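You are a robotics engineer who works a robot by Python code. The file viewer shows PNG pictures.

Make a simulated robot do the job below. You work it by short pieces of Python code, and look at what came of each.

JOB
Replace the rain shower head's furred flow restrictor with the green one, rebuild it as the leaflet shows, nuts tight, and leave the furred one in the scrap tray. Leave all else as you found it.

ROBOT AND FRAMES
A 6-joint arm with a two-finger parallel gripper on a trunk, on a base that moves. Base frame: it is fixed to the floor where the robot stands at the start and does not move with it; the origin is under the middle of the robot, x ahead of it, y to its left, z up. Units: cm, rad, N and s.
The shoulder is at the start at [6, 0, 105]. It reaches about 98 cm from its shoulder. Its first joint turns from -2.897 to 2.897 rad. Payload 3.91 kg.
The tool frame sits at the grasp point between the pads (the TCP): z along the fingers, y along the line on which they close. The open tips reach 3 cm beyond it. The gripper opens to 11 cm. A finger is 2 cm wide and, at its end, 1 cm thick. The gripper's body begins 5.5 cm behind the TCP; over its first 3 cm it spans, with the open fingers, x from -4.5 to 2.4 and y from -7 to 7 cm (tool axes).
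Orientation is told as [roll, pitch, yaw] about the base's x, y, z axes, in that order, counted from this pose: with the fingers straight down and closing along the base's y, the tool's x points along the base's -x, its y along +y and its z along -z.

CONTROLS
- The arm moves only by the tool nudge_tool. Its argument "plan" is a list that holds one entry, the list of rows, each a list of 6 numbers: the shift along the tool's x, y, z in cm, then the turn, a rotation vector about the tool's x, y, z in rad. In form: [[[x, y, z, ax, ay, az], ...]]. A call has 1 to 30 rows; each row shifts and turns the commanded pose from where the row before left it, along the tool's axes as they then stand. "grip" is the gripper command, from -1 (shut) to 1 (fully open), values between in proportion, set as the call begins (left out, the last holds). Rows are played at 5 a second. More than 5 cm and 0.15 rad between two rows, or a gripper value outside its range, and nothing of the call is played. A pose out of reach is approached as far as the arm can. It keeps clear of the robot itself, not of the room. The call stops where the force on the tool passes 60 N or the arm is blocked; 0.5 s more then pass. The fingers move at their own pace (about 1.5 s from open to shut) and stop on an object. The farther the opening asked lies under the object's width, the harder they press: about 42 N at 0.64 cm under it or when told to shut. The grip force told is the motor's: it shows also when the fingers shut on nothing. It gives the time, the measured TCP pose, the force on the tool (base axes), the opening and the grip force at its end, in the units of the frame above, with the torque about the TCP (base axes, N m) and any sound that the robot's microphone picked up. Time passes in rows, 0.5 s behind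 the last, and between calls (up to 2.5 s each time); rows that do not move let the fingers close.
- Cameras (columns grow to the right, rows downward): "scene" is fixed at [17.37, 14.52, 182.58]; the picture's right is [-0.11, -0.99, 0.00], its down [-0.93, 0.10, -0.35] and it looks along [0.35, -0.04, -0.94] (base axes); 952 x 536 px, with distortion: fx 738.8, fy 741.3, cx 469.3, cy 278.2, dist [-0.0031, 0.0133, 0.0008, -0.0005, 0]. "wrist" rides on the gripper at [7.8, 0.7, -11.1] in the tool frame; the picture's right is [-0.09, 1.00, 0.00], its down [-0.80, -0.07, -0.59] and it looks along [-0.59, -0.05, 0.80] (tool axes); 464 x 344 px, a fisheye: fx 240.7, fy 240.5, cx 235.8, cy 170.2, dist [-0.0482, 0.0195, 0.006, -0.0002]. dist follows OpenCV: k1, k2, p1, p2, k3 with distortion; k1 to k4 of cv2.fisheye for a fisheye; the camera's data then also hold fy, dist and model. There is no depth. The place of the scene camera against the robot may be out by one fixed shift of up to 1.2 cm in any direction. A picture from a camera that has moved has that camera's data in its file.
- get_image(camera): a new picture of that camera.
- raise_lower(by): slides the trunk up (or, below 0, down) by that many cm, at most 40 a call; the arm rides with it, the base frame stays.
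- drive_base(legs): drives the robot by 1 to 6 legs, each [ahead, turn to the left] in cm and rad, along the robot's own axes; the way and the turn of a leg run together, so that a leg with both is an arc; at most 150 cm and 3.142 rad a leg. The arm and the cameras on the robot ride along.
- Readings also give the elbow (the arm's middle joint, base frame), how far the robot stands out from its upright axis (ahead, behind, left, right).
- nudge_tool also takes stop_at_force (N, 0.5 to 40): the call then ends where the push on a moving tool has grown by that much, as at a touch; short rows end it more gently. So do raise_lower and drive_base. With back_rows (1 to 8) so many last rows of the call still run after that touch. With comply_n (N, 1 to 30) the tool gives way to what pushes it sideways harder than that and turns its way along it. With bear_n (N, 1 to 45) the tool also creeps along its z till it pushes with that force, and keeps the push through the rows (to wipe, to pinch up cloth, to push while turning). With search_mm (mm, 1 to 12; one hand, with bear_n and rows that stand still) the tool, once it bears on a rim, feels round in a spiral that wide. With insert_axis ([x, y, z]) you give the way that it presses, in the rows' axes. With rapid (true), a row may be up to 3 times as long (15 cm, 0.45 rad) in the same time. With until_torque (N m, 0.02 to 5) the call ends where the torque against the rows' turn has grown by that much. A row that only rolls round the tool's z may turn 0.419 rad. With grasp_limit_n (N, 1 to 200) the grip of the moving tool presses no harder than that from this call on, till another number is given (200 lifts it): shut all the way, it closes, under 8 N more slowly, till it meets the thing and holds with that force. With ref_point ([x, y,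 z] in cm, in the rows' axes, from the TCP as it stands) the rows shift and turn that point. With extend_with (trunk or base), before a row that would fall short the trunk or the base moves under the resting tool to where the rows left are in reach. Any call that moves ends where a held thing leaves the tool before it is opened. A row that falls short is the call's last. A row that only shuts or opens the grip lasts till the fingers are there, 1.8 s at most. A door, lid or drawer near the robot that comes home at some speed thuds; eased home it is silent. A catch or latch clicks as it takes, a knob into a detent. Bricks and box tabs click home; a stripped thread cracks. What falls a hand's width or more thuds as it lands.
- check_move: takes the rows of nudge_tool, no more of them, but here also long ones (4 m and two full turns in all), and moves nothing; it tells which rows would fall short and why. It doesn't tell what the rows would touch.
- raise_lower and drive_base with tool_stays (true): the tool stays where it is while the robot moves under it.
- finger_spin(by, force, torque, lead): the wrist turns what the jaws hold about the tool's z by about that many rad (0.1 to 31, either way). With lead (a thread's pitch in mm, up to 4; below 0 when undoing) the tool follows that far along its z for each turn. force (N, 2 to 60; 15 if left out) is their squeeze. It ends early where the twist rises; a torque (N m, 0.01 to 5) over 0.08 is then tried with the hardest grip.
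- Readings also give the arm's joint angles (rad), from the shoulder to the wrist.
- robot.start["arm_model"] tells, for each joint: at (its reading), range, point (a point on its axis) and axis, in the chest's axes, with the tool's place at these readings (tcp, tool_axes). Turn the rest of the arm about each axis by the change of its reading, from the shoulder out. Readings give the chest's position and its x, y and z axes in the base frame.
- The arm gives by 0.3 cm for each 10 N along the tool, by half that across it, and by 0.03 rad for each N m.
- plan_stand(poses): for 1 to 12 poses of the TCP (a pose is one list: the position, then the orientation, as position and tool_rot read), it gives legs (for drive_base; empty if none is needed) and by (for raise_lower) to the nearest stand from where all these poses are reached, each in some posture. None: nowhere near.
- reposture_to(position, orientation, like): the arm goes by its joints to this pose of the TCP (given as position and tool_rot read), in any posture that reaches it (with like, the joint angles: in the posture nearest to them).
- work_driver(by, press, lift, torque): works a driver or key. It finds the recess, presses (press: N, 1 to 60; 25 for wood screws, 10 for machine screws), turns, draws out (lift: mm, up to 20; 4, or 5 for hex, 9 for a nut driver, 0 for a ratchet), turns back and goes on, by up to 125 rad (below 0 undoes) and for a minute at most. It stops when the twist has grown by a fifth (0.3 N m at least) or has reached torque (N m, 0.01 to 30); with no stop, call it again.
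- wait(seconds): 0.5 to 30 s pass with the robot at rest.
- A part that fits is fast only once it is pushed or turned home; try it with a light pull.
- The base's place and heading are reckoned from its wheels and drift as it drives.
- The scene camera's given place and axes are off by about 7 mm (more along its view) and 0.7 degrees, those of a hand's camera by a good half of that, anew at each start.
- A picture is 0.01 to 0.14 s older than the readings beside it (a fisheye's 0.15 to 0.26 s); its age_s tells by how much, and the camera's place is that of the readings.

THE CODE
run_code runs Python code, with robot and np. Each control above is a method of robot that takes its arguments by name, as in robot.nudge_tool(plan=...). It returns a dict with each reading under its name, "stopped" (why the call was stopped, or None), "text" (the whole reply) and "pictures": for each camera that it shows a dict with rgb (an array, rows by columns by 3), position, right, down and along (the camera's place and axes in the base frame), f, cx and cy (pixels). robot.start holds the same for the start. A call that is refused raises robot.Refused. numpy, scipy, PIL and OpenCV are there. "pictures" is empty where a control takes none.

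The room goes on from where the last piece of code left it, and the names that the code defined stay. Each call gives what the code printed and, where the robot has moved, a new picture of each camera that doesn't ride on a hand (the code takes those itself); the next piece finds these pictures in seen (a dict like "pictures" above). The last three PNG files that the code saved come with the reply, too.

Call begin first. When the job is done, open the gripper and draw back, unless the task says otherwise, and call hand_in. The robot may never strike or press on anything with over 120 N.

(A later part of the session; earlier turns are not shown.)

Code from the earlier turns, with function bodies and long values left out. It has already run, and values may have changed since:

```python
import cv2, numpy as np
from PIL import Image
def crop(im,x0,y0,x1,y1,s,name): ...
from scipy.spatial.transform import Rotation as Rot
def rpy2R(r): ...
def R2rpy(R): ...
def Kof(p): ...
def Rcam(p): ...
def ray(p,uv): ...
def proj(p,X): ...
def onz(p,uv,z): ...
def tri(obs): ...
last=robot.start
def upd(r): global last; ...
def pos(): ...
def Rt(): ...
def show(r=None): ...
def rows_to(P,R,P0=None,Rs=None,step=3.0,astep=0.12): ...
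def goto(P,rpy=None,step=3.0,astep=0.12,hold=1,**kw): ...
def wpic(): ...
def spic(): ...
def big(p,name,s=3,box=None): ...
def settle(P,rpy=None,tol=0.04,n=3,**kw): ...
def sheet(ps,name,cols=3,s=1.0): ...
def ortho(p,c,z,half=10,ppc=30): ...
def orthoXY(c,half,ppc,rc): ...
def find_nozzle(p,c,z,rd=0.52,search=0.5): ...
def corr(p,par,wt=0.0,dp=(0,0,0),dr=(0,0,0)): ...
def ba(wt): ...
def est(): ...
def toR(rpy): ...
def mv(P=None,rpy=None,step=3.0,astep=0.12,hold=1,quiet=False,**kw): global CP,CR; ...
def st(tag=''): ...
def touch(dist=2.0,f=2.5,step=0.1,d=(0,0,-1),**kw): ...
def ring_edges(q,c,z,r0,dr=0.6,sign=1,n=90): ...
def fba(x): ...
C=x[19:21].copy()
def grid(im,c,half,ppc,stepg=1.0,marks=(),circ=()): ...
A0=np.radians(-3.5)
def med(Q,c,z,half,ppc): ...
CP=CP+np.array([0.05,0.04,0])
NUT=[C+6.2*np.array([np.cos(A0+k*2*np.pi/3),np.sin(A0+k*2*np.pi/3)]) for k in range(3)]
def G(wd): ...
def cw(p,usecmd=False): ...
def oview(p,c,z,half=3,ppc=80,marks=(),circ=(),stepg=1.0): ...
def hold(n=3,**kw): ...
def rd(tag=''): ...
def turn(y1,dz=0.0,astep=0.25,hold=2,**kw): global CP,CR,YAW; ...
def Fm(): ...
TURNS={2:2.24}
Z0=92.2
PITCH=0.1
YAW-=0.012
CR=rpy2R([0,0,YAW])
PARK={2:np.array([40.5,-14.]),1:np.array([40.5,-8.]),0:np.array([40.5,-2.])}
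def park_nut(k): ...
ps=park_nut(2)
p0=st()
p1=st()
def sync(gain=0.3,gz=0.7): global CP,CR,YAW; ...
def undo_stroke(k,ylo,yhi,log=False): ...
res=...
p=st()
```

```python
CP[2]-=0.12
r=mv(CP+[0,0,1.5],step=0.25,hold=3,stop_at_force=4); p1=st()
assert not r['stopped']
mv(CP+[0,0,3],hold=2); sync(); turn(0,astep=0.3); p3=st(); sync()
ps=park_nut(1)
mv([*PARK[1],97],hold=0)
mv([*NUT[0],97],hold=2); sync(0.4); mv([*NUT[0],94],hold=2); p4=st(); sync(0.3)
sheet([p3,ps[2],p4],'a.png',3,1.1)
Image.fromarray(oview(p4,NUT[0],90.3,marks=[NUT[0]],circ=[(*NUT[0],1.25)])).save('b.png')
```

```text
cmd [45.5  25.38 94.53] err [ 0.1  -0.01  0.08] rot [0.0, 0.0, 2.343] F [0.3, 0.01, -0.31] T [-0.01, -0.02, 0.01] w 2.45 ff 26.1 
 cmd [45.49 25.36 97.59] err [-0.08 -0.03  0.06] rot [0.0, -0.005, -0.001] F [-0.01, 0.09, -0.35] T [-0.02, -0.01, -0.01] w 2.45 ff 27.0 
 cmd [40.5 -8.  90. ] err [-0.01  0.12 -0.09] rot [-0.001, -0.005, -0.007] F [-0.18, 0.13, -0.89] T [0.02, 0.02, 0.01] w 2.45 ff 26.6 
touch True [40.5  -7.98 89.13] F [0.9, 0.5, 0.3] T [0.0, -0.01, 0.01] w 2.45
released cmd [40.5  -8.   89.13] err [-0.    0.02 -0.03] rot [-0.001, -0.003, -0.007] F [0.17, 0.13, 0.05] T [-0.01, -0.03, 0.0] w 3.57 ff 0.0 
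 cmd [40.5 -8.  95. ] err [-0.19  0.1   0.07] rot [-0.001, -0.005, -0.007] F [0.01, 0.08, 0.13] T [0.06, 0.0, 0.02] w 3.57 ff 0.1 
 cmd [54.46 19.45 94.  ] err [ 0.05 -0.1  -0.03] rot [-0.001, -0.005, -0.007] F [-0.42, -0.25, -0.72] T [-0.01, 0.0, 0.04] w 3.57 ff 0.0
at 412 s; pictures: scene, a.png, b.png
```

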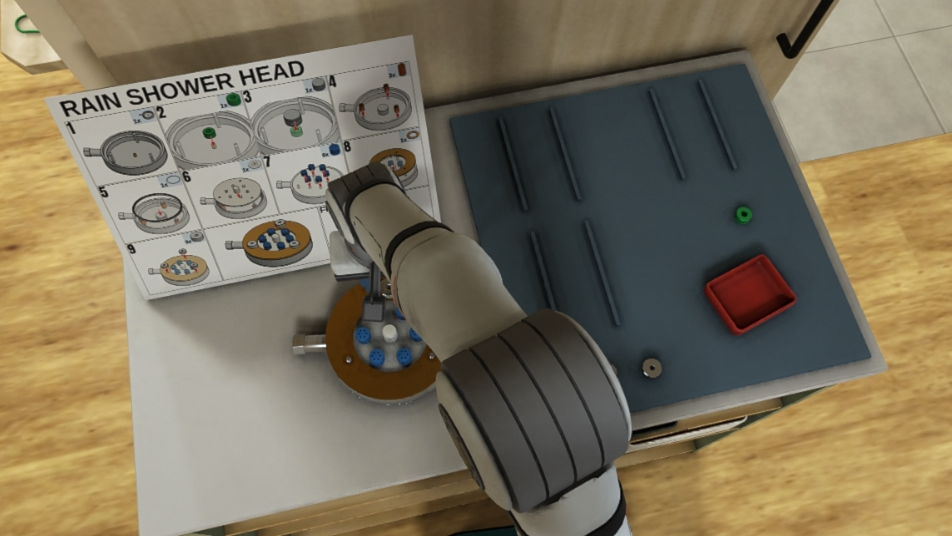

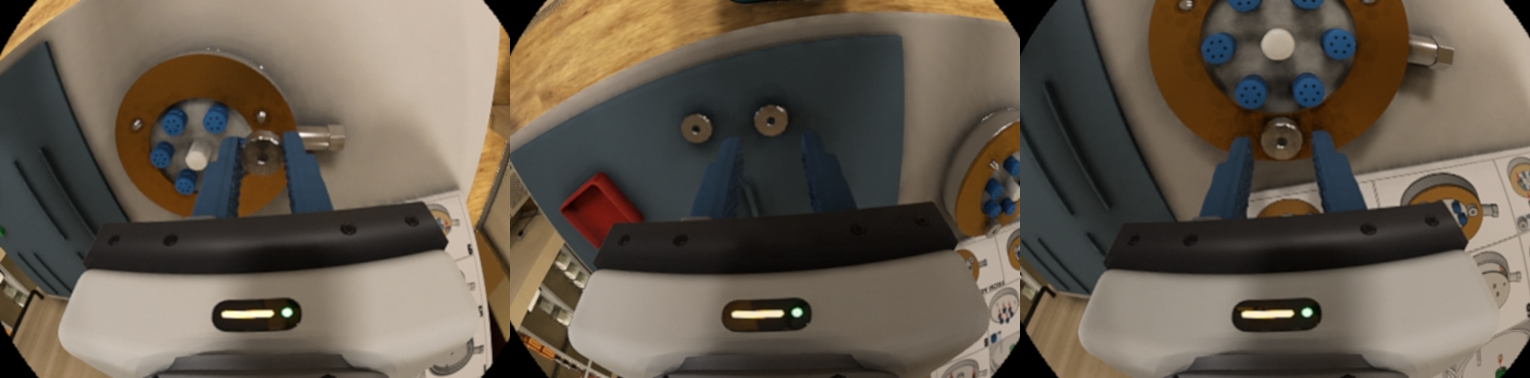

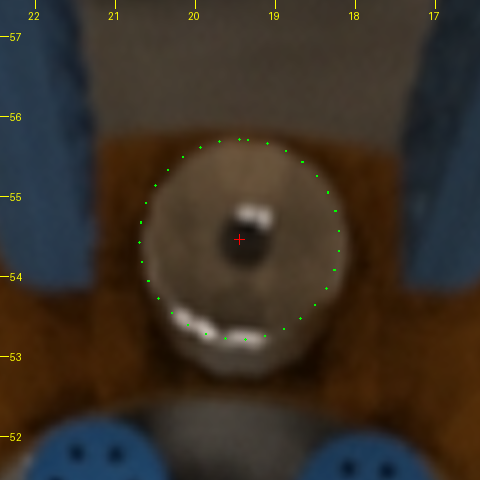

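```python
def level(g=0.7,yaw=True):
    rv=Rot.from_matrix(Rt().T@CR).as_rotvec()*g
    if not yaw: rv[2]=0
    upd(robot.nudge_tool(plan=[[[0,0,0,*map(float,rv)],[0.]*6,[0.]*6]])); return rv
print(level()); st()
for i in range(10):
    res=undo_stroke(0,-0.4,3.25,log=(i==0))
    if res: break
print(res); p=st(); big(p,'a.png')
```

```text
[-0.00071225  0.00349754 -0.00490174]
 cmd [54.47 19.42 93.98] err [ 0.08 -0.06 -0.07] rot [0.002, 0.003, 0.003] F [-0.53, -0.13, 0.22] T [-0.01, 0.02, 0.0] w 3.57 ff 0.2 
torques [-0.07, -0.1, -0.09, -0.09, -0.09, -0.07, -0.08, -0.04, -0.07, -0.02, -0.09, -0.06] w 2.33 2.33
turned 0.6 [ 0.05 -0.01 -0.04] [-0.58 -2.79  0.46] p [54.48, 19.5, 92.48] rot [0.002, -0.003, -3.033] F [-0.74, -5.68, 0.54] T [-0.29, -0.02, -0.01] w 2.33 ff 24.3 [] 
turned 1.2 [ 0.17 -0.04  0.11] [-0.64 -2.33  0.46] p [54.49, 19.39, 92.43] rot [0.0, 0.001, -3.036] F [-0.35, -3.04, 2.86] T [-0.03, 0.03, -0.03] w 2.45 ff 24.9 [] 
turned 1.7 [-0.11  0.24  0.05] [-0.14  0.02  0.37] p [54.33, 19.36, 92.31] rot [-0.004, -0.001, -3.025] F [-0.5, -3.3, 2.89] T [0.02, 0.0, -0.04] w 2.34 ff 23.9 [] 
turned 2.3 [ 0.05 -0.01 -0.17] [-0.75 -2.3   0.07] p [54.46, 19.51, 92.38] rot [-0.002, 0.0, -3.026] F [-0.46, 0.24, 0.67] T [-0.03, 0.01, 0.0] w 2.45 ff 27.1 [] 
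turned 2.9 [-0.    0.03 -0.03] [-0.31  0.04  0.44] p [54.51, 19.53, 92.48] rot [-0.001, 0.001, -3.02] F [-0.47, -0.41, 3.13] T [-0.04, 0.03, -0.04] w 2.49 ff 24.8 [] 
turned 3.5 [ 0.01 -0.12 -0.  ] [-0.26 -0.12  0.47] p [54.34, 19.44, 92.48] rot [-0.003, -0.006, -3.03] F [-2.68, 0.83, 0.87] T [0.0, -0.02, 0.0] w 2.35 ff 24.9 [] 
  pull -3.55 [54.34, 19.45, 92.48]
turned 4.1 [-0.   -0.01 -0.08] [-0.27  0.24  0.64] p [54.45, 19.5, 92.57] rot [-0.005, -0.002, -3.028] F [0.48, -0.47, 0.59] T [0.02, 0.01, -0.04] w 2.5 ff 26.8 [] 
  pull -0.64 [54.52, 19.6, 92.76]
  pull more -0.18 [54.46, 19.49, 92.97]
free
 cmd [54.46 19.45 93.06] err [-0.01  0.01 -0.13] rot [-0.007, -0.002, -3.028] F [0.15, -0.2, -0.18] T [-0.01, 0.03, -0.02] w 2.5 ff 26.6
at 515 s; pictures: scene, a.png
```

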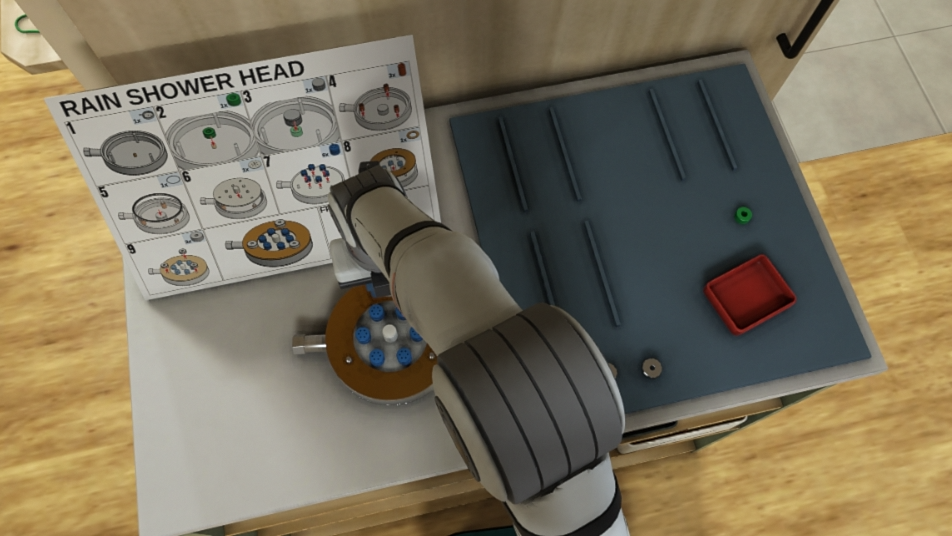

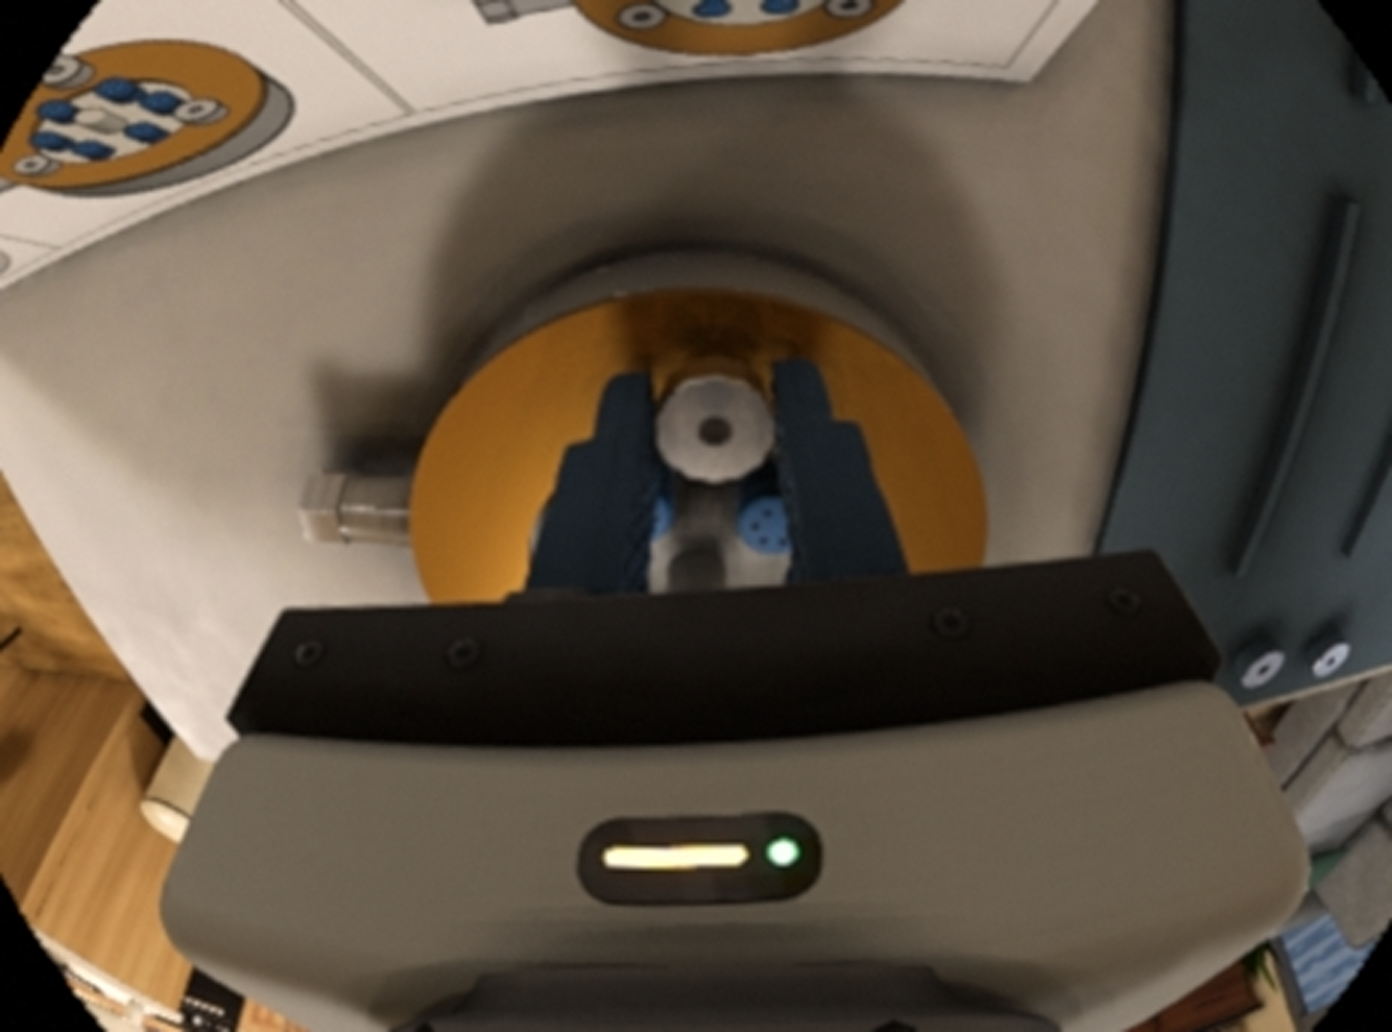

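```python
CP[2]-=0.1
r=mv(CP+[0,0,1.5],step=0.25,hold=3,stop_at_force=4); p1=st()
assert not r['stopped']
mv([52,19.4,97.5],hold=2); sync(); turn(0,astep=0.3); p3=st(); sync()
ps=park_nut(0)
mv([*PARK[0],98],hold=0,grip=G(6))
mv([54,-6,100],hold=3); pr=st(); sync()
Image.fromarray(oview(pr,[52,-6],86.3,14,36,stepg=2)).save('a.png')
mv([*C,98],hold=3); ph=st(); sync()
Image.fromarray(oview(ph,C,88.85,9.5,50,marks=NUT,circ=[(*C,8.4),(*C,4.8)])).save('b.png')
big(ph,'c.png',4,(100,0,380,210))
```

```text
cmd [54.46 19.45 94.46] err [-0.06  0.04  0.06] rot [-0.007, -0.002, -3.028] F [0.15, -0.18, 0.13] T [0.02, -0.01, -0.03] w 2.5 ff 26.8 
 cmd [52.03 19.38 97.55] err [-0.05 -0.04 -0.01] rot [-0.001, -0.001, 0.003] F [-0.09, 0.19, -0.01] T [-0.02, 0.01, -0.04] w 2.5 ff 27.4 
 cmd [40.5 -2.  90. ] err [-0.11 -0.01 -0.18] rot [-0.002, -0.002, 0.008] F [-0.06, 0.21, -1.23] T [0.0, 0.02, 0.01] w 2.5 ff 26.8 
touch True [40.53 -2.04 89.1 ] F [-0.3, 0.3, 0.8] T [-0.01, 0.02, 0.03] w 2.5
released cmd [40.5 -2.  89.1] err [ 0.07 -0.01 -0.07] rot [0.0, -0.001, 0.001] F [-0.21, -0.17, 0.43] T [-0.01, 0.0, -0.05] w 3.58 ff 0.2 
 cmd [40.5 -2.  95. ] err [ 0.12  0.12 -0.03] rot [0.0, -0.001, 0.001] F [0.03, -0.06, 0.61] T [0.01, 0.0, -0.02] w 3.58 ff 0.1 
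 cmd [ 54.  -6. 100.] err [-0.02 -0.03  0.1 ] rot [0.0, -0.001, 0.001] F [0.42, -0.35, 0.42] T [0.03, 0.03, -0.02] w 5.97 ff 0.1 
 cmd [48.27 19.83 98.  ] err [-0.1  -0.02 -0.18] rot [-0.001, -0.001, 0.001] F [-0.03, 0.19, -0.08] T [-0.04, -0.02, 0.01] w 5.97 ff 0.0
at 535 s; pictures: scene, a.png, b.png, c.png
```

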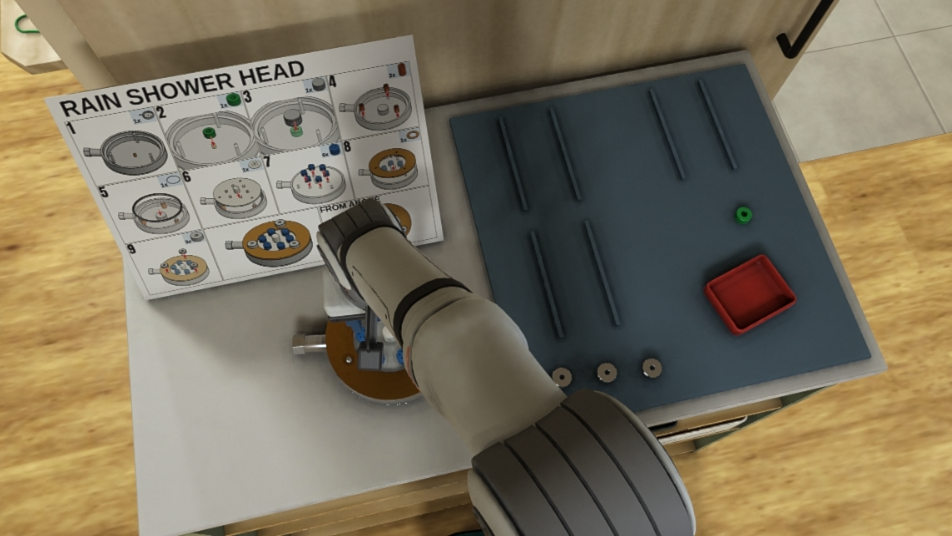

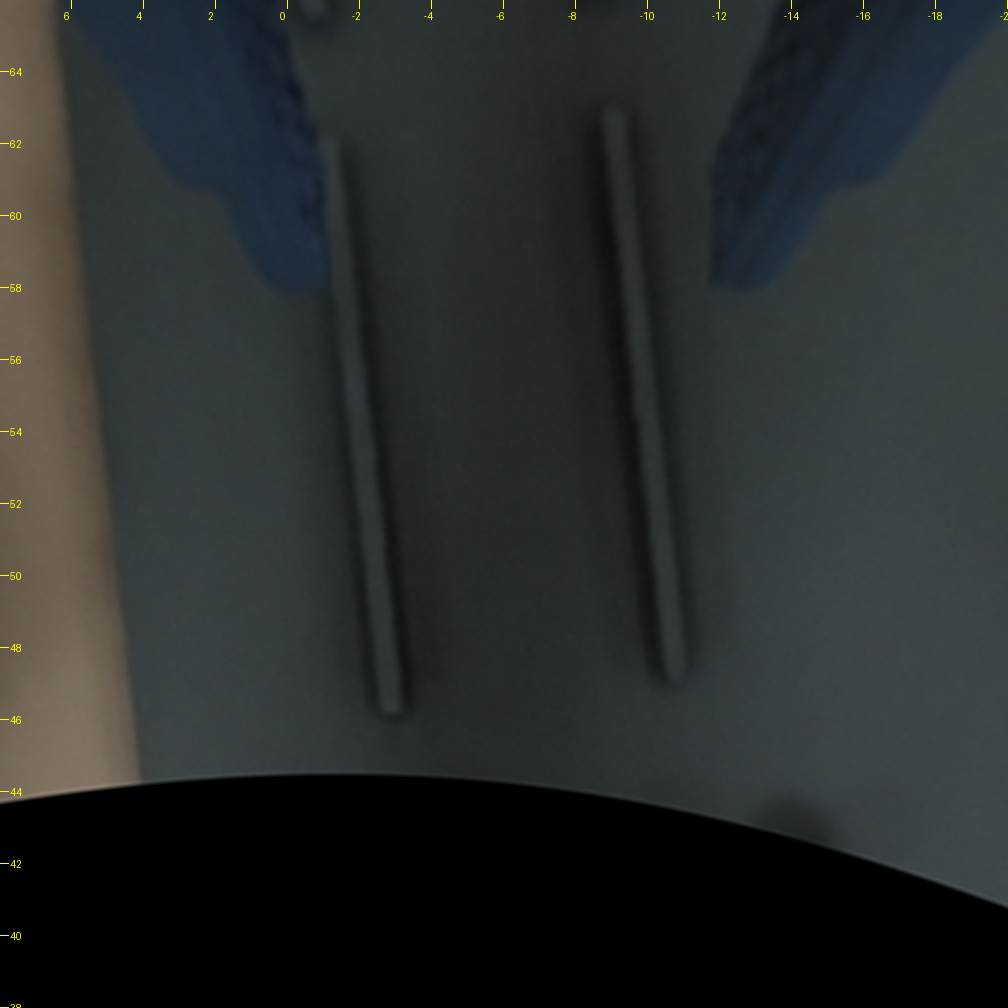

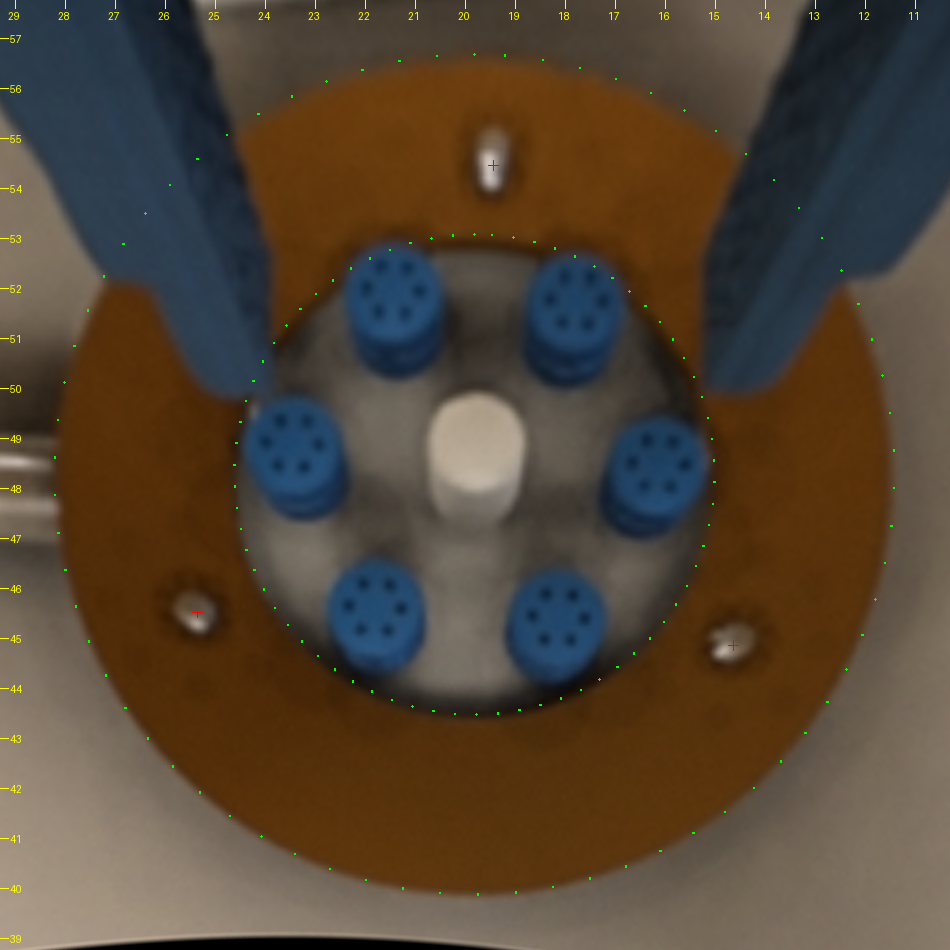

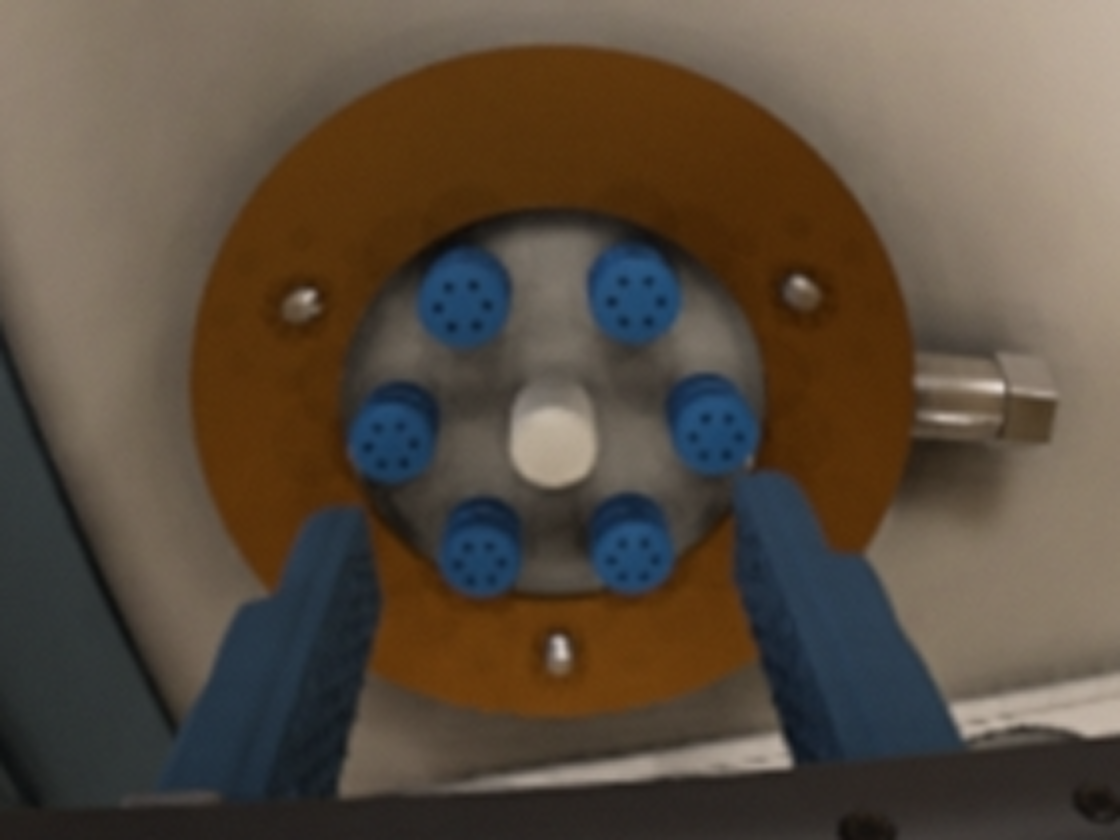

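```python
hold(4,grip=G(2.4))
turn(A0,hold=1)
for z in (96,95,94.4): mv([*C,z],hold=2); print(sync(0.35,0.5).round(2))
mv([*C,94.2],hold=2); p0=st()
r=mv([*C,91.75],step=0.25,hold=2,stop_at_force=3); p1=st()
sheet([p0,p1],'a.png',2,1.6)
big(p1,'b.png',6,(150,50,330,200))
```

```text
[-0.06 -0.05  0.01]
[ 0.03 -0.01 -0.03]
[-0.07  0.13 -0.09]
 cmd [48.27 19.83 94.2 ] err [0.03 0.13 0.11] rot [0.0, -0.001, -0.053] F [0.14, -0.09, -0.37] T [0.01, -0.02, -0.02] w 2.48 ff 0.0 
 cmd [48.27 19.83 91.75] err [-0.   -0.04  0.26] rot [0.0, -0.001, -0.053] F [-0.28, 0.53, -0.06] T [-0.02, 0.01, -0.02] w 2.48 ff 0.0
at 543 s; pictures: scene, a.png, b.png
```

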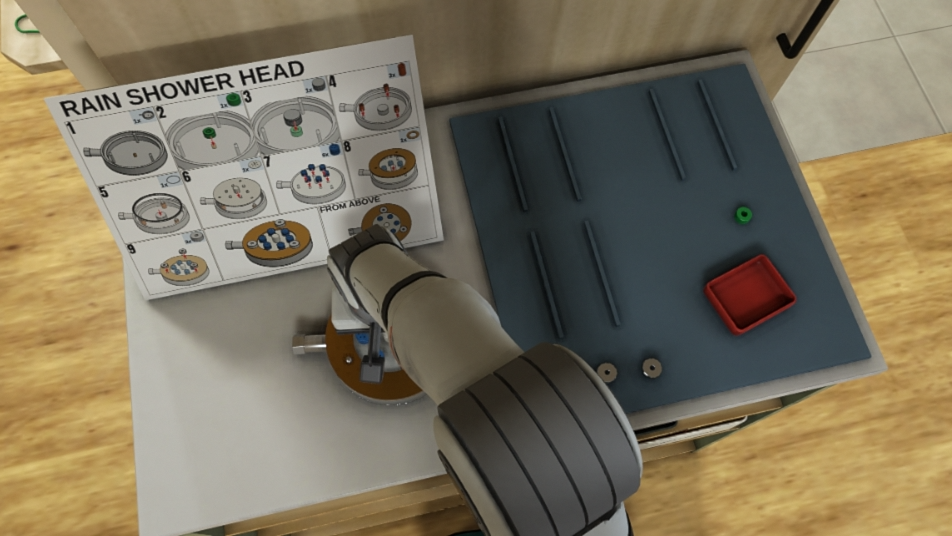

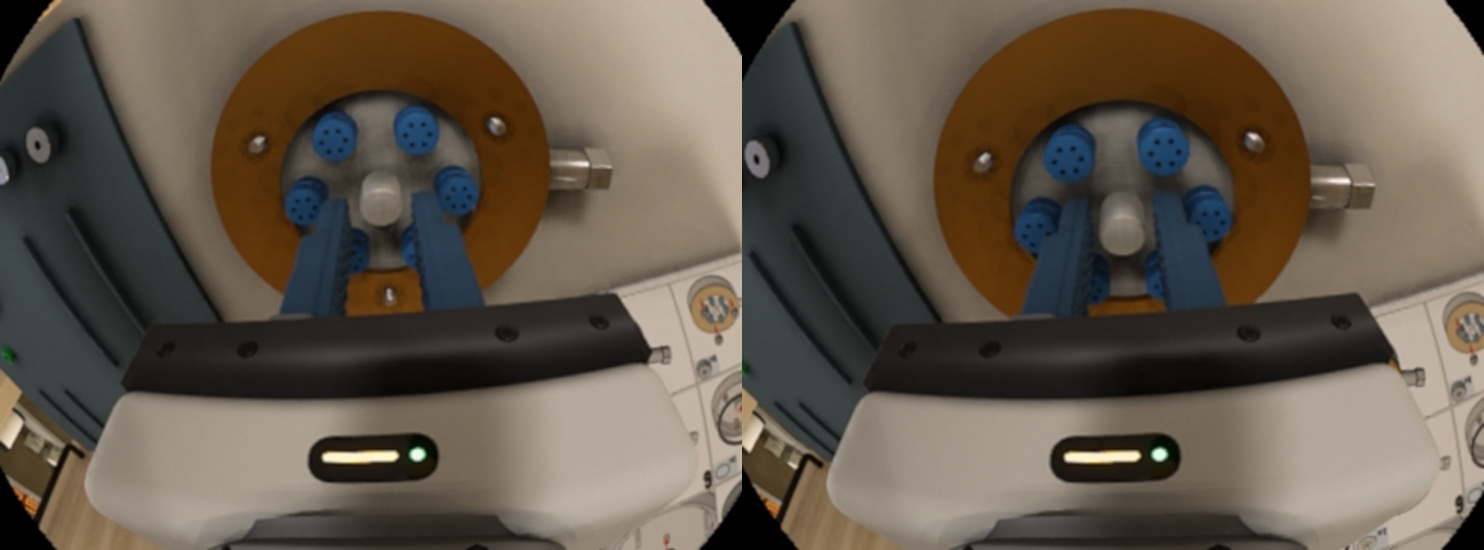

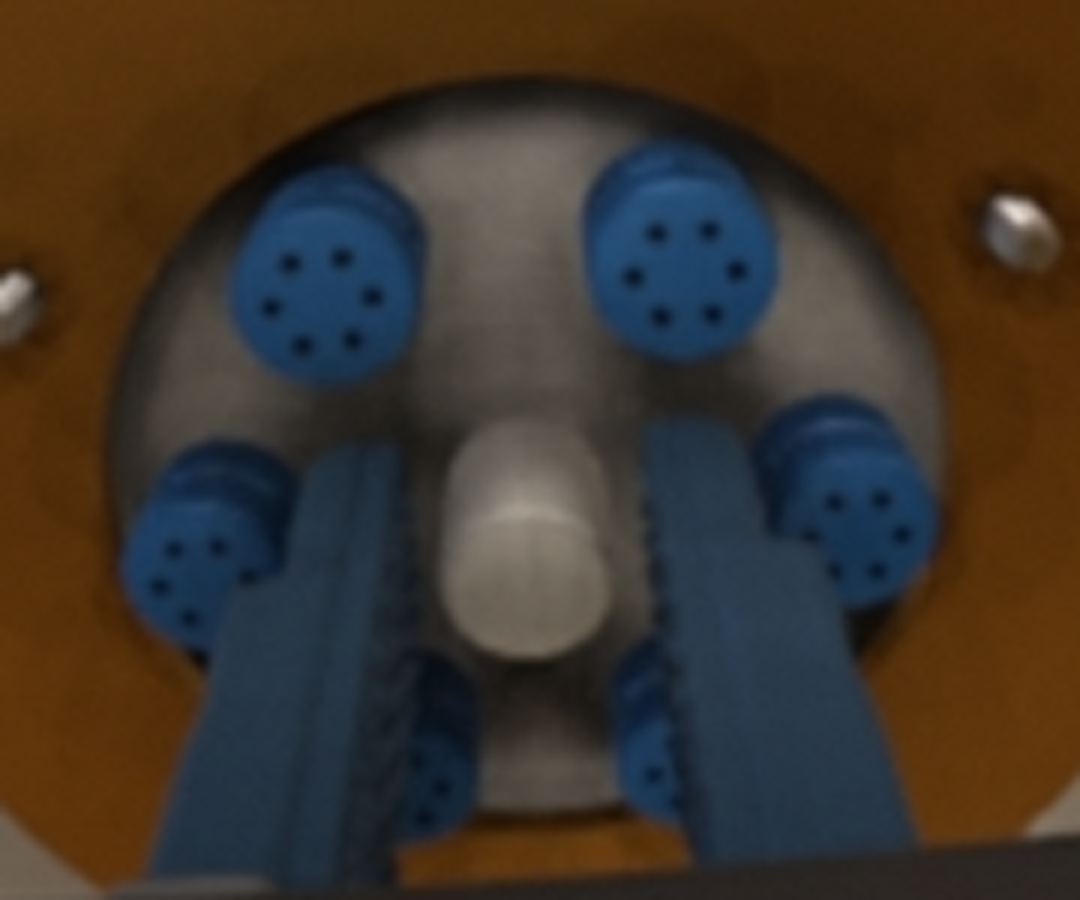

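```python
hold(7,grip=-1,grasp_limit_n=40); rd('grip'); REF={}
REF['stack0']=st(); STACK_Z=CP[2]
for i in range(5):
    r=mv(CP+[0,0,0.2],step=0.1,hold=3,stop_at_force=8); rd('lift')
    if r['stopped'] or Fm()[2]<-9: break
REF['stack1']=st()
sheet([REF['stack0'],REF['stack1']],'a.png',2,1.6)
```

```text
grip p [48.3, 19.77, 92.1] rot [0.001, 0.001, -0.06] F [-0.13, -0.67, 0.52] T [-0.3, -0.1, -0.12] w 1.68 ff 41.6 [] 
 cmd [48.27 19.83 91.75] err [ 0.04 -0.05  0.29] rot [0.001, 0.001, -0.06] F [-0.13, -0.67, 0.52] T [-0.3, -0.1, -0.12] w 1.68 ff 41.6 
lift p [48.31, 19.8, 92.1] rot [0.001, 0.001, -0.06] F [-0.83, -0.67, -4.21] T [0.1, -0.1, 0.06] w 1.68 ff 42.3 [] 
lift p [48.31, 19.84, 92.14] rot [-0.001, 0.001, -0.06] F [-0.04, 0.08, -6.44] T [0.0, 0.02, -0.05] w 1.68 ff 42.3 [] 
lift p [48.29, 19.89, 92.07] rot [-0.001, 0.001, -0.06] F [0.09, 0.15, -7.6] T [0.01, 0.03, -0.01] w 1.68 ff 42.1 [] 
lift p [48.19, 19.94, 92.36] rot [-0.001, 0.001, -0.06] F [-0.2, 0.1, -7.69] T [-0.01, -0.04, 0.01] w 1.68 ff 42.6 [] 
lift p [48.4, 19.79, 92.5] rot [-0.001, 0.001, -0.06] F [-0.6, -0.02, -8.16] T [0.01, 0.01, -0.04] w 1.68 ff 41.8 [] 
 cmd [48.27 19.83 92.75] err [ 0.07 -0.06 -0.17] rot [-0.001, 0.001, -0.06] F [-0.6, -0.02, -8.16] T [0.01, 0.01, -0.04] w 1.68 ff 41.8
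at 552 s; pictures: scene, a.png
```

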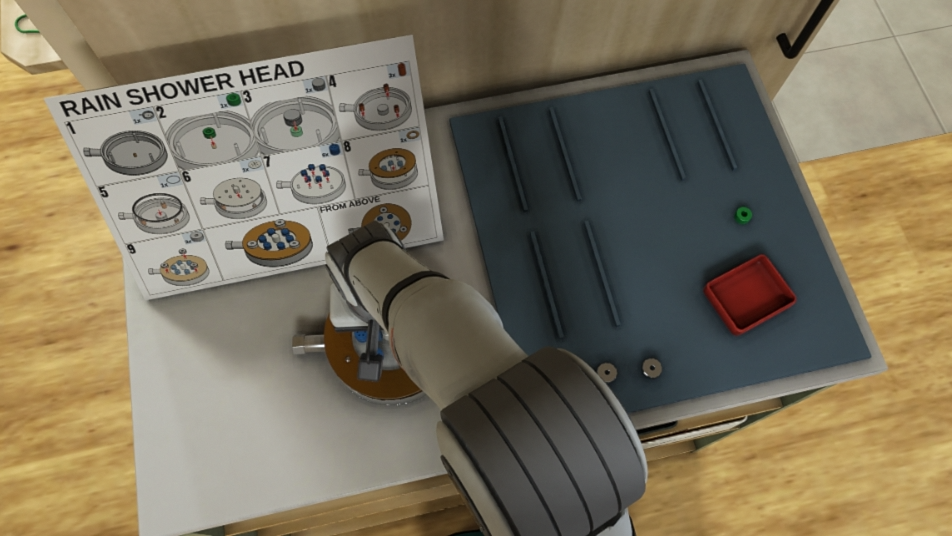

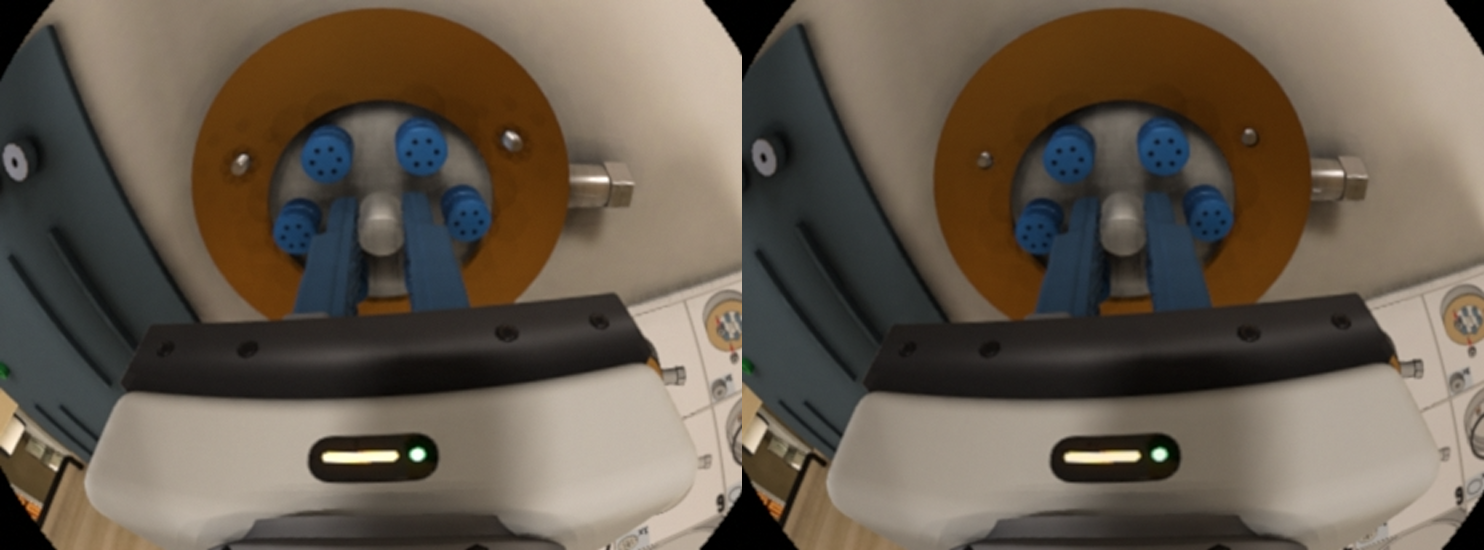

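```python
LIFT=[REF['stack0'],REF['stack1']]
for dz in (0.4,0.4,0.4,0.6,1.0,1.5):
    r=mv(CP+[0,0,dz],step=0.15,hold=3,stop_at_force=5); LIFT.append(st())
    if r['stopped']: break
sheet([p['rgb'][:210,80:420] for p in LIFT[2:]],'a.png',3,1.5)
```

```text
cmd [48.27 19.83 93.15] err [-0.02  0.09 -0.16] rot [-0.001, 0.001, -0.06] F [-0.21, -0.03, -7.52] T [-0.02, -0.03, -0.04] w 1.68 ff 41.4 
 cmd [48.27 19.83 93.55] err [-0.01 -0.05 -0.19] rot [-0.002, 0.003, -0.064] F [-0.7, -0.58, -7.75] T [-0.02, 0.04, -0.02] w 1.68 ff 41.9 
 cmd [48.27 19.83 93.95] err [ 0.02  0.08 -0.25] rot [-0.001, -0.002, -0.059] F [0.03, 0.45, -7.85] T [-0.01, -0.01, -0.03] w 1.68 ff 42.1 
 cmd [48.27 19.83 94.55] err [ 0.16 -0.07  0.07] rot [-0.001, -0.002, -0.059] F [0.38, 0.1, -7.6] T [0.03, 0.0, 0.02] w 1.68 ff 42.0 
 cmd [48.27 19.83 95.55] err [ 0.07 -0.07  0.13] rot [-0.001, -0.002, -0.059] F [-0.03, -0.04, -7.84] T [0.0, -0.02, -0.01] w 1.68 ff 41.4 
 cmd [48.27 19.83 97.05] err [0.04 0.15 0.11] rot [-0.001, -0.002, -0.059] F [0.55, 0.03, -8.08] T [0.0, 0.02, 0.04] w 1.68 ff 42.4
at 563 s; pictures: scene, a.png
```

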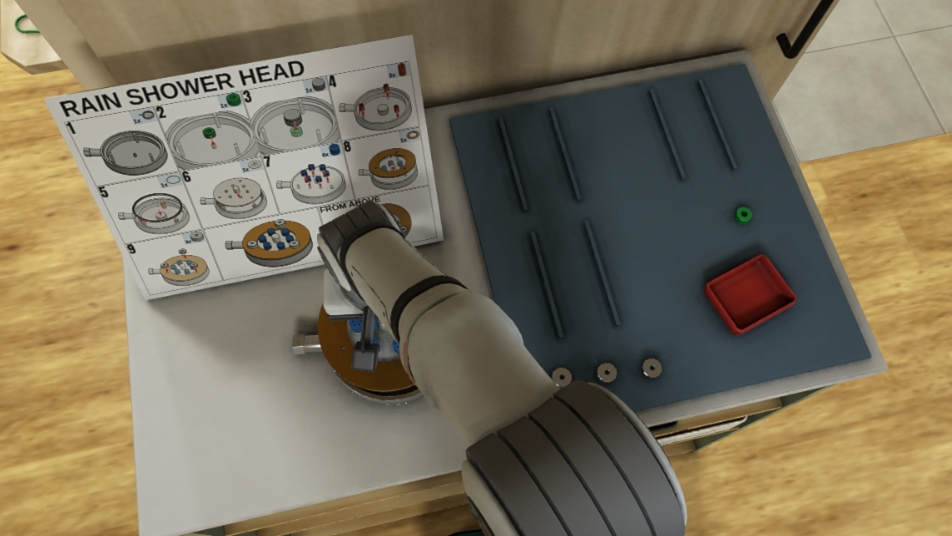

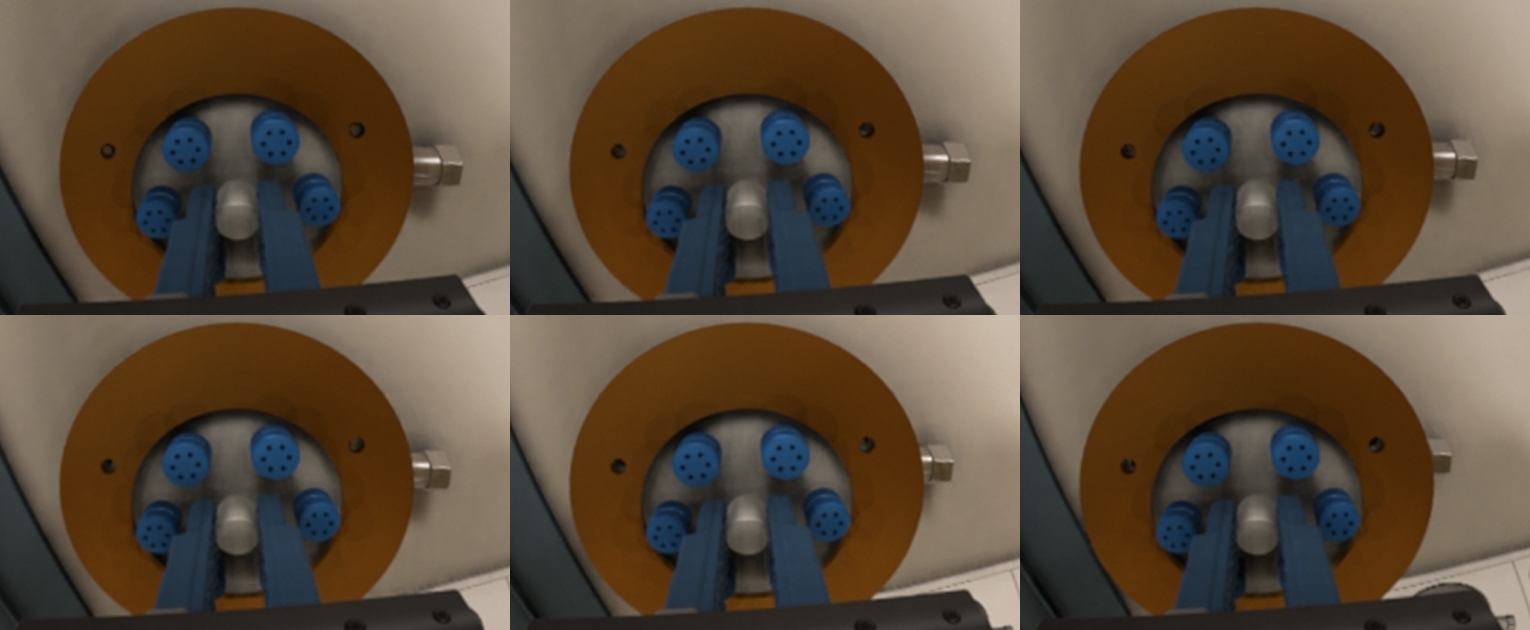

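```python
def smooth(P,vmax=1.0,hold_=2,**kw):
    """eased straight move, orientation kept"""
    global CP
    P=np.array(P,float); L=np.linalg.norm(P-CP); n=int(min(30-hold_,max(4,np.ceil(L*1.5/vmax))))
    t=np.linspace(0,1,n+1); s=3*t**2-2*t**3
    rows=[[*map(float,CR.T@((P-CP)*ds)),0,0,0] for ds in np.diff(s)]+[[0.]*6]*hold_
    r=upd(robot.nudge_tool(plan=[rows],**kw))
    if r['stopped']: print('STOP',r['stopped']); CP=est()[0]
    else: CP=P
    return r
RAIL=np.array([54.6,-6.0])
smooth([*C,98.5]); 
smooth([*RAIL,98.5],1.2); p0=st()
smooth([*RAIL,92.0],0.8); p1=st()
big(p1,'a.png')
```

```text
cmd [54.6 -6.  98.5] err [0.15 0.01 0.02] rot [0.0, -0.002, -0.059] F [0.38, 0.3, -7.64] T [-0.01, 0.01, 0.0] w 1.68 ff 42.7 
 cmd [54.6 -6.  92. ] err [ 0.17 -0.09  0.02] rot [0.0, -0.002, -0.059] F [-0.12, 0.28, -7.81] T [0.01, 0.01, 0.03] w 1.68 ff 42.1
at 573 s; pictures: scene, a.png
```

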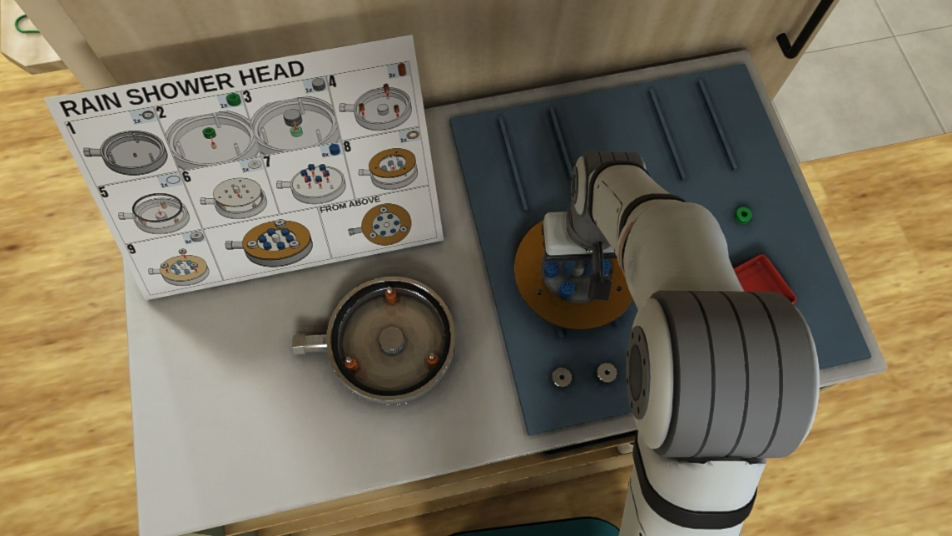

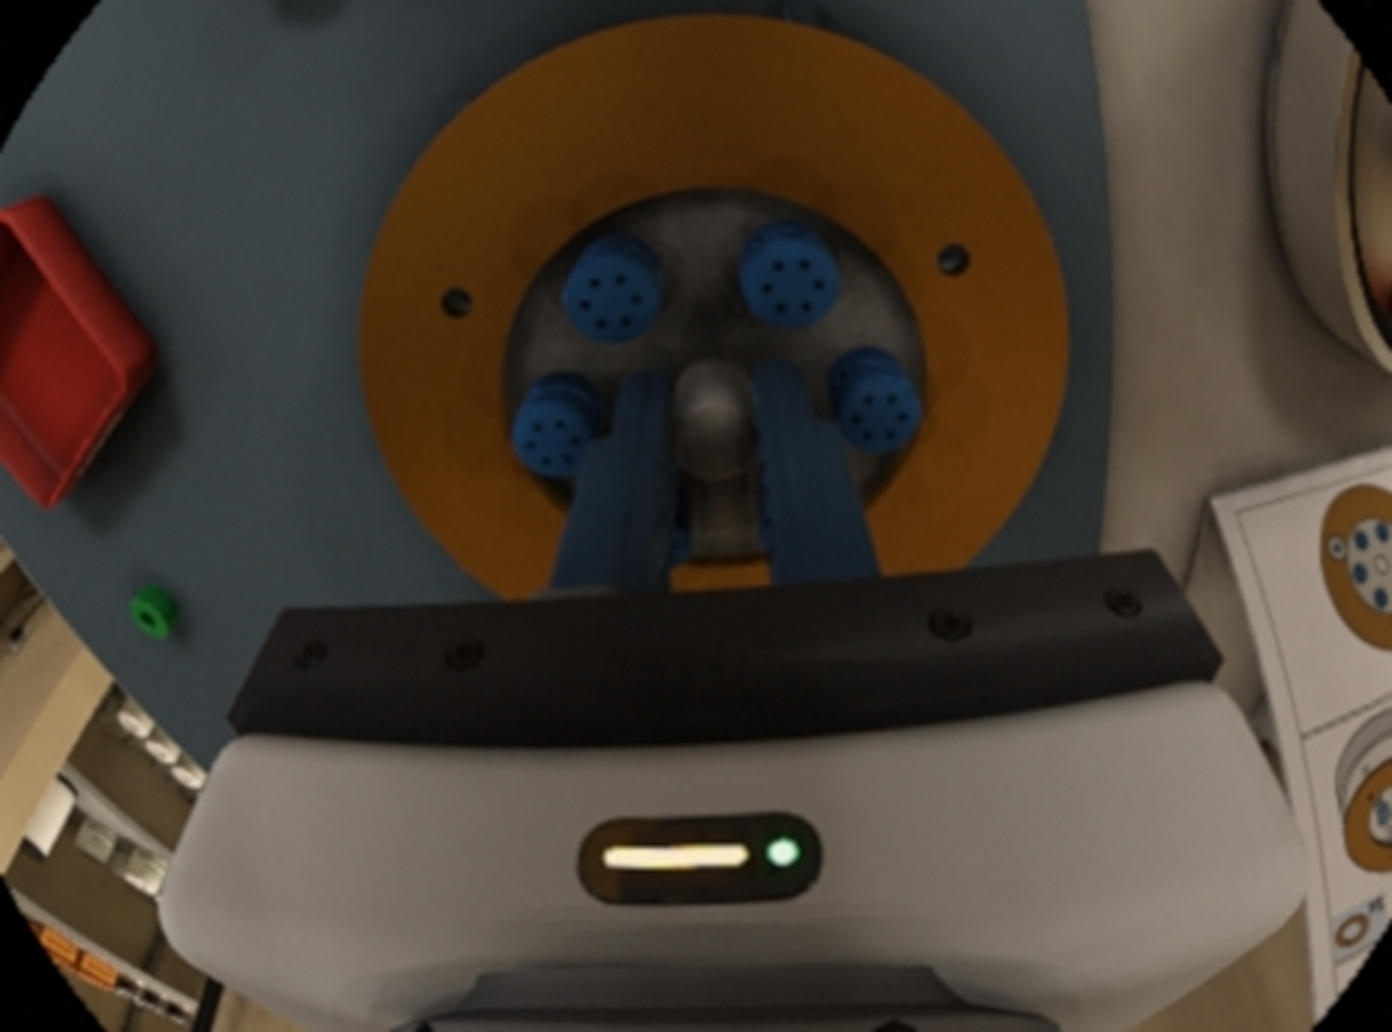

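```python
e=touch(2.5,f=3,step=0.08)
hold(3); rd()
for i in range(6):
    if Fm()[2]>-1.5: break
    mv(CP-[0,0,0.07],hold=3); rd('down')
REF['rail_grip']=st(); RAIL_CP=CP.copy()
hold(4,grip=G(2.4)); REF['rail_open']=st()
mv(CP+[0,0,3],step=0.4,hold=1,stop_at_force=4); mv([*RAIL,97],hold=2); REF['rail_above']=st()
sheet([REF['rail_grip'],REF['rail_open'],REF['rail_above']],'a.png',3,1.1)
```

```text
touch True [54.72 -5.99 90.68] F [0.1, -0.4, -8.0] T [0.04, 0.0, -0.01] w 1.68
 p [54.77, -6.0, 90.61] rot [0.0, -0.002, -0.059] F [-0.08, 0.04, -7.45] T [-0.02, -0.03, -0.02] w 1.68 ff 42.5 [] 
down p [54.81, -6.0, 90.59] rot [0.0, -0.002, -0.059] F [0.12, -0.09, -6.48] T [-0.05, -0.1, -0.06] w 1.68 ff 41.5 [] 
down p [54.75, -5.99, 90.59] rot [0.0, -0.002, -0.059] F [-0.24, 0.06, -5.12] T [0.05, -0.09, -0.02] w 1.68 ff 42.0 [] 
down p [54.78, -5.98, 90.59] rot [0.0, -0.002, -0.063] F [-0.18, -0.35, -2.24] T [0.12, -0.23, -0.07] w 1.68 ff 41.9 [] 
down p [54.79, -5.98, 90.59] rot [0.001, 0.0, -0.062] F [-0.57, 0.06, 0.64] T [0.09, -0.18, -0.01] w 1.68 ff 41.9 [] 
 cmd [54.6 -6.  90.4] err [0.14 0.02 0.26] rot [0.001, 0.0, -0.062] F [-0.57, 0.06, 0.64] T [0.09, -0.18, -0.01] w 1.68 ff 41.9 
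 cmd [54.6 -6.  90.4] err [0.09 0.05 0.24] rot [0.001, 0.002, -0.062] F [0.11, 0.12, -1.13] T [0.02, -0.01, -0.02] w 2.39 ff 0.0 
 cmd [54.6 -6.  97. ] err [0.18 0.   0.02] rot [0.001, 0.002, -0.062] F [0.23, 0.06, 0.69] T [0.0, 0.02, 0.05] w 2.39 ff 0.0
at 587 s; pictures: scene, a.png
```

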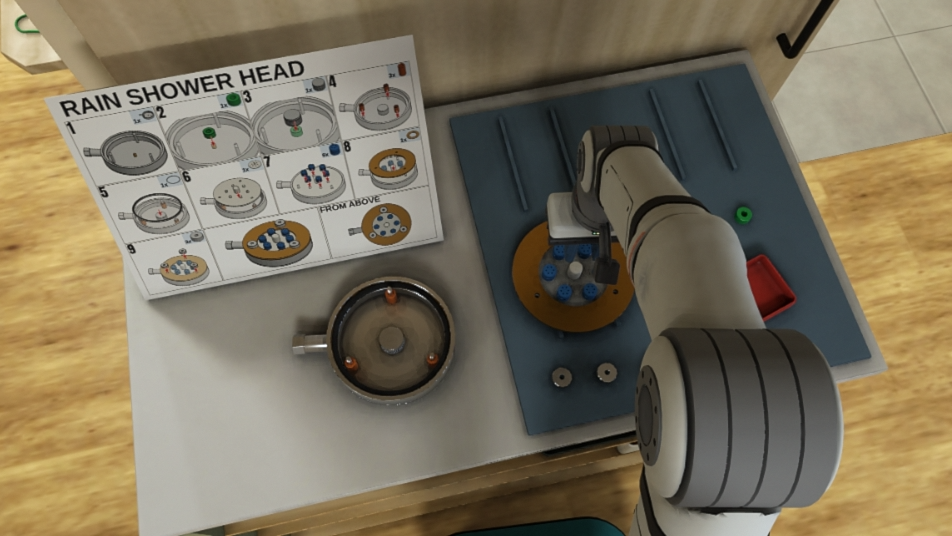

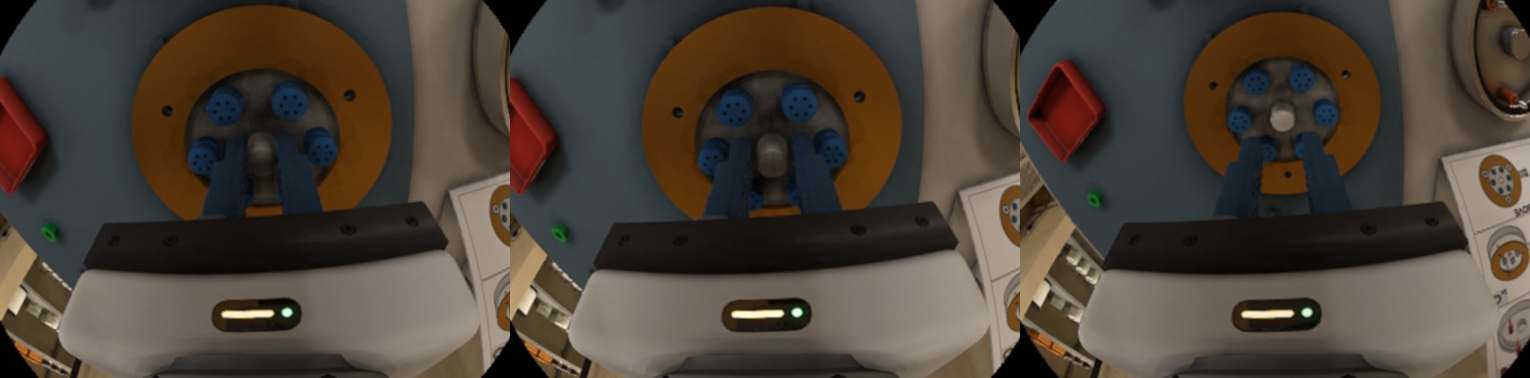

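```python
print(sync(0.7))
mv([*C,97],hold=1,grip=G(9)); mv([*C,95],hold=3); H=[st()]; sync()
for yy in (1.5,3.0,-1.6):
    turn(yy,astep=0.35,hold=3); H.append(st()); sync()
turn(A0,astep=0.35)
sheet([p['rgb'][:210,90:390] for p in H],'a.png',2,2.5)
sheet([oview(p,C,87.6,3,120,marks=[C],circ=[(*C,1.7)]) for p in H],'b.png',2)
```

```text
[0.17603501 0.00041863 0.02220995]
 cmd [48.27 19.83 95.  ] err [-0.12  0.1   0.09] rot [0.0, 0.0, -0.059] F [0.26, 0.31, -0.15] T [-0.01, 0.01, -0.02] w 8.98 ff 0.0 
 cmd [48.23 19.86 95.06] err [0.   0.08 0.09] rot [0.004, -0.005, 1.502] F [-0.02, -0.19, 0.26] T [-0.01, -0.01, 0.01] w 8.98 ff 0.0 
 cmd [48.23 19.88 95.13] err [-0.04  0.07 -0.06] rot [-0.001, -0.001, 3.005] F [-0.17, 0.03, 0.26] T [0.01, -0.02, 0.02] w 8.98 ff 0.1 
 cmd [48.22 19.91 95.08] err [-0.03 -0.03  0.  ] rot [-0.001, -0.002, -1.603] F [-0.06, -0.13, -0.1] T [0.02, 0.02, -0.02] w 8.98 ff 0.0
at 599 s; pictures: scene, a.png, b.png
```

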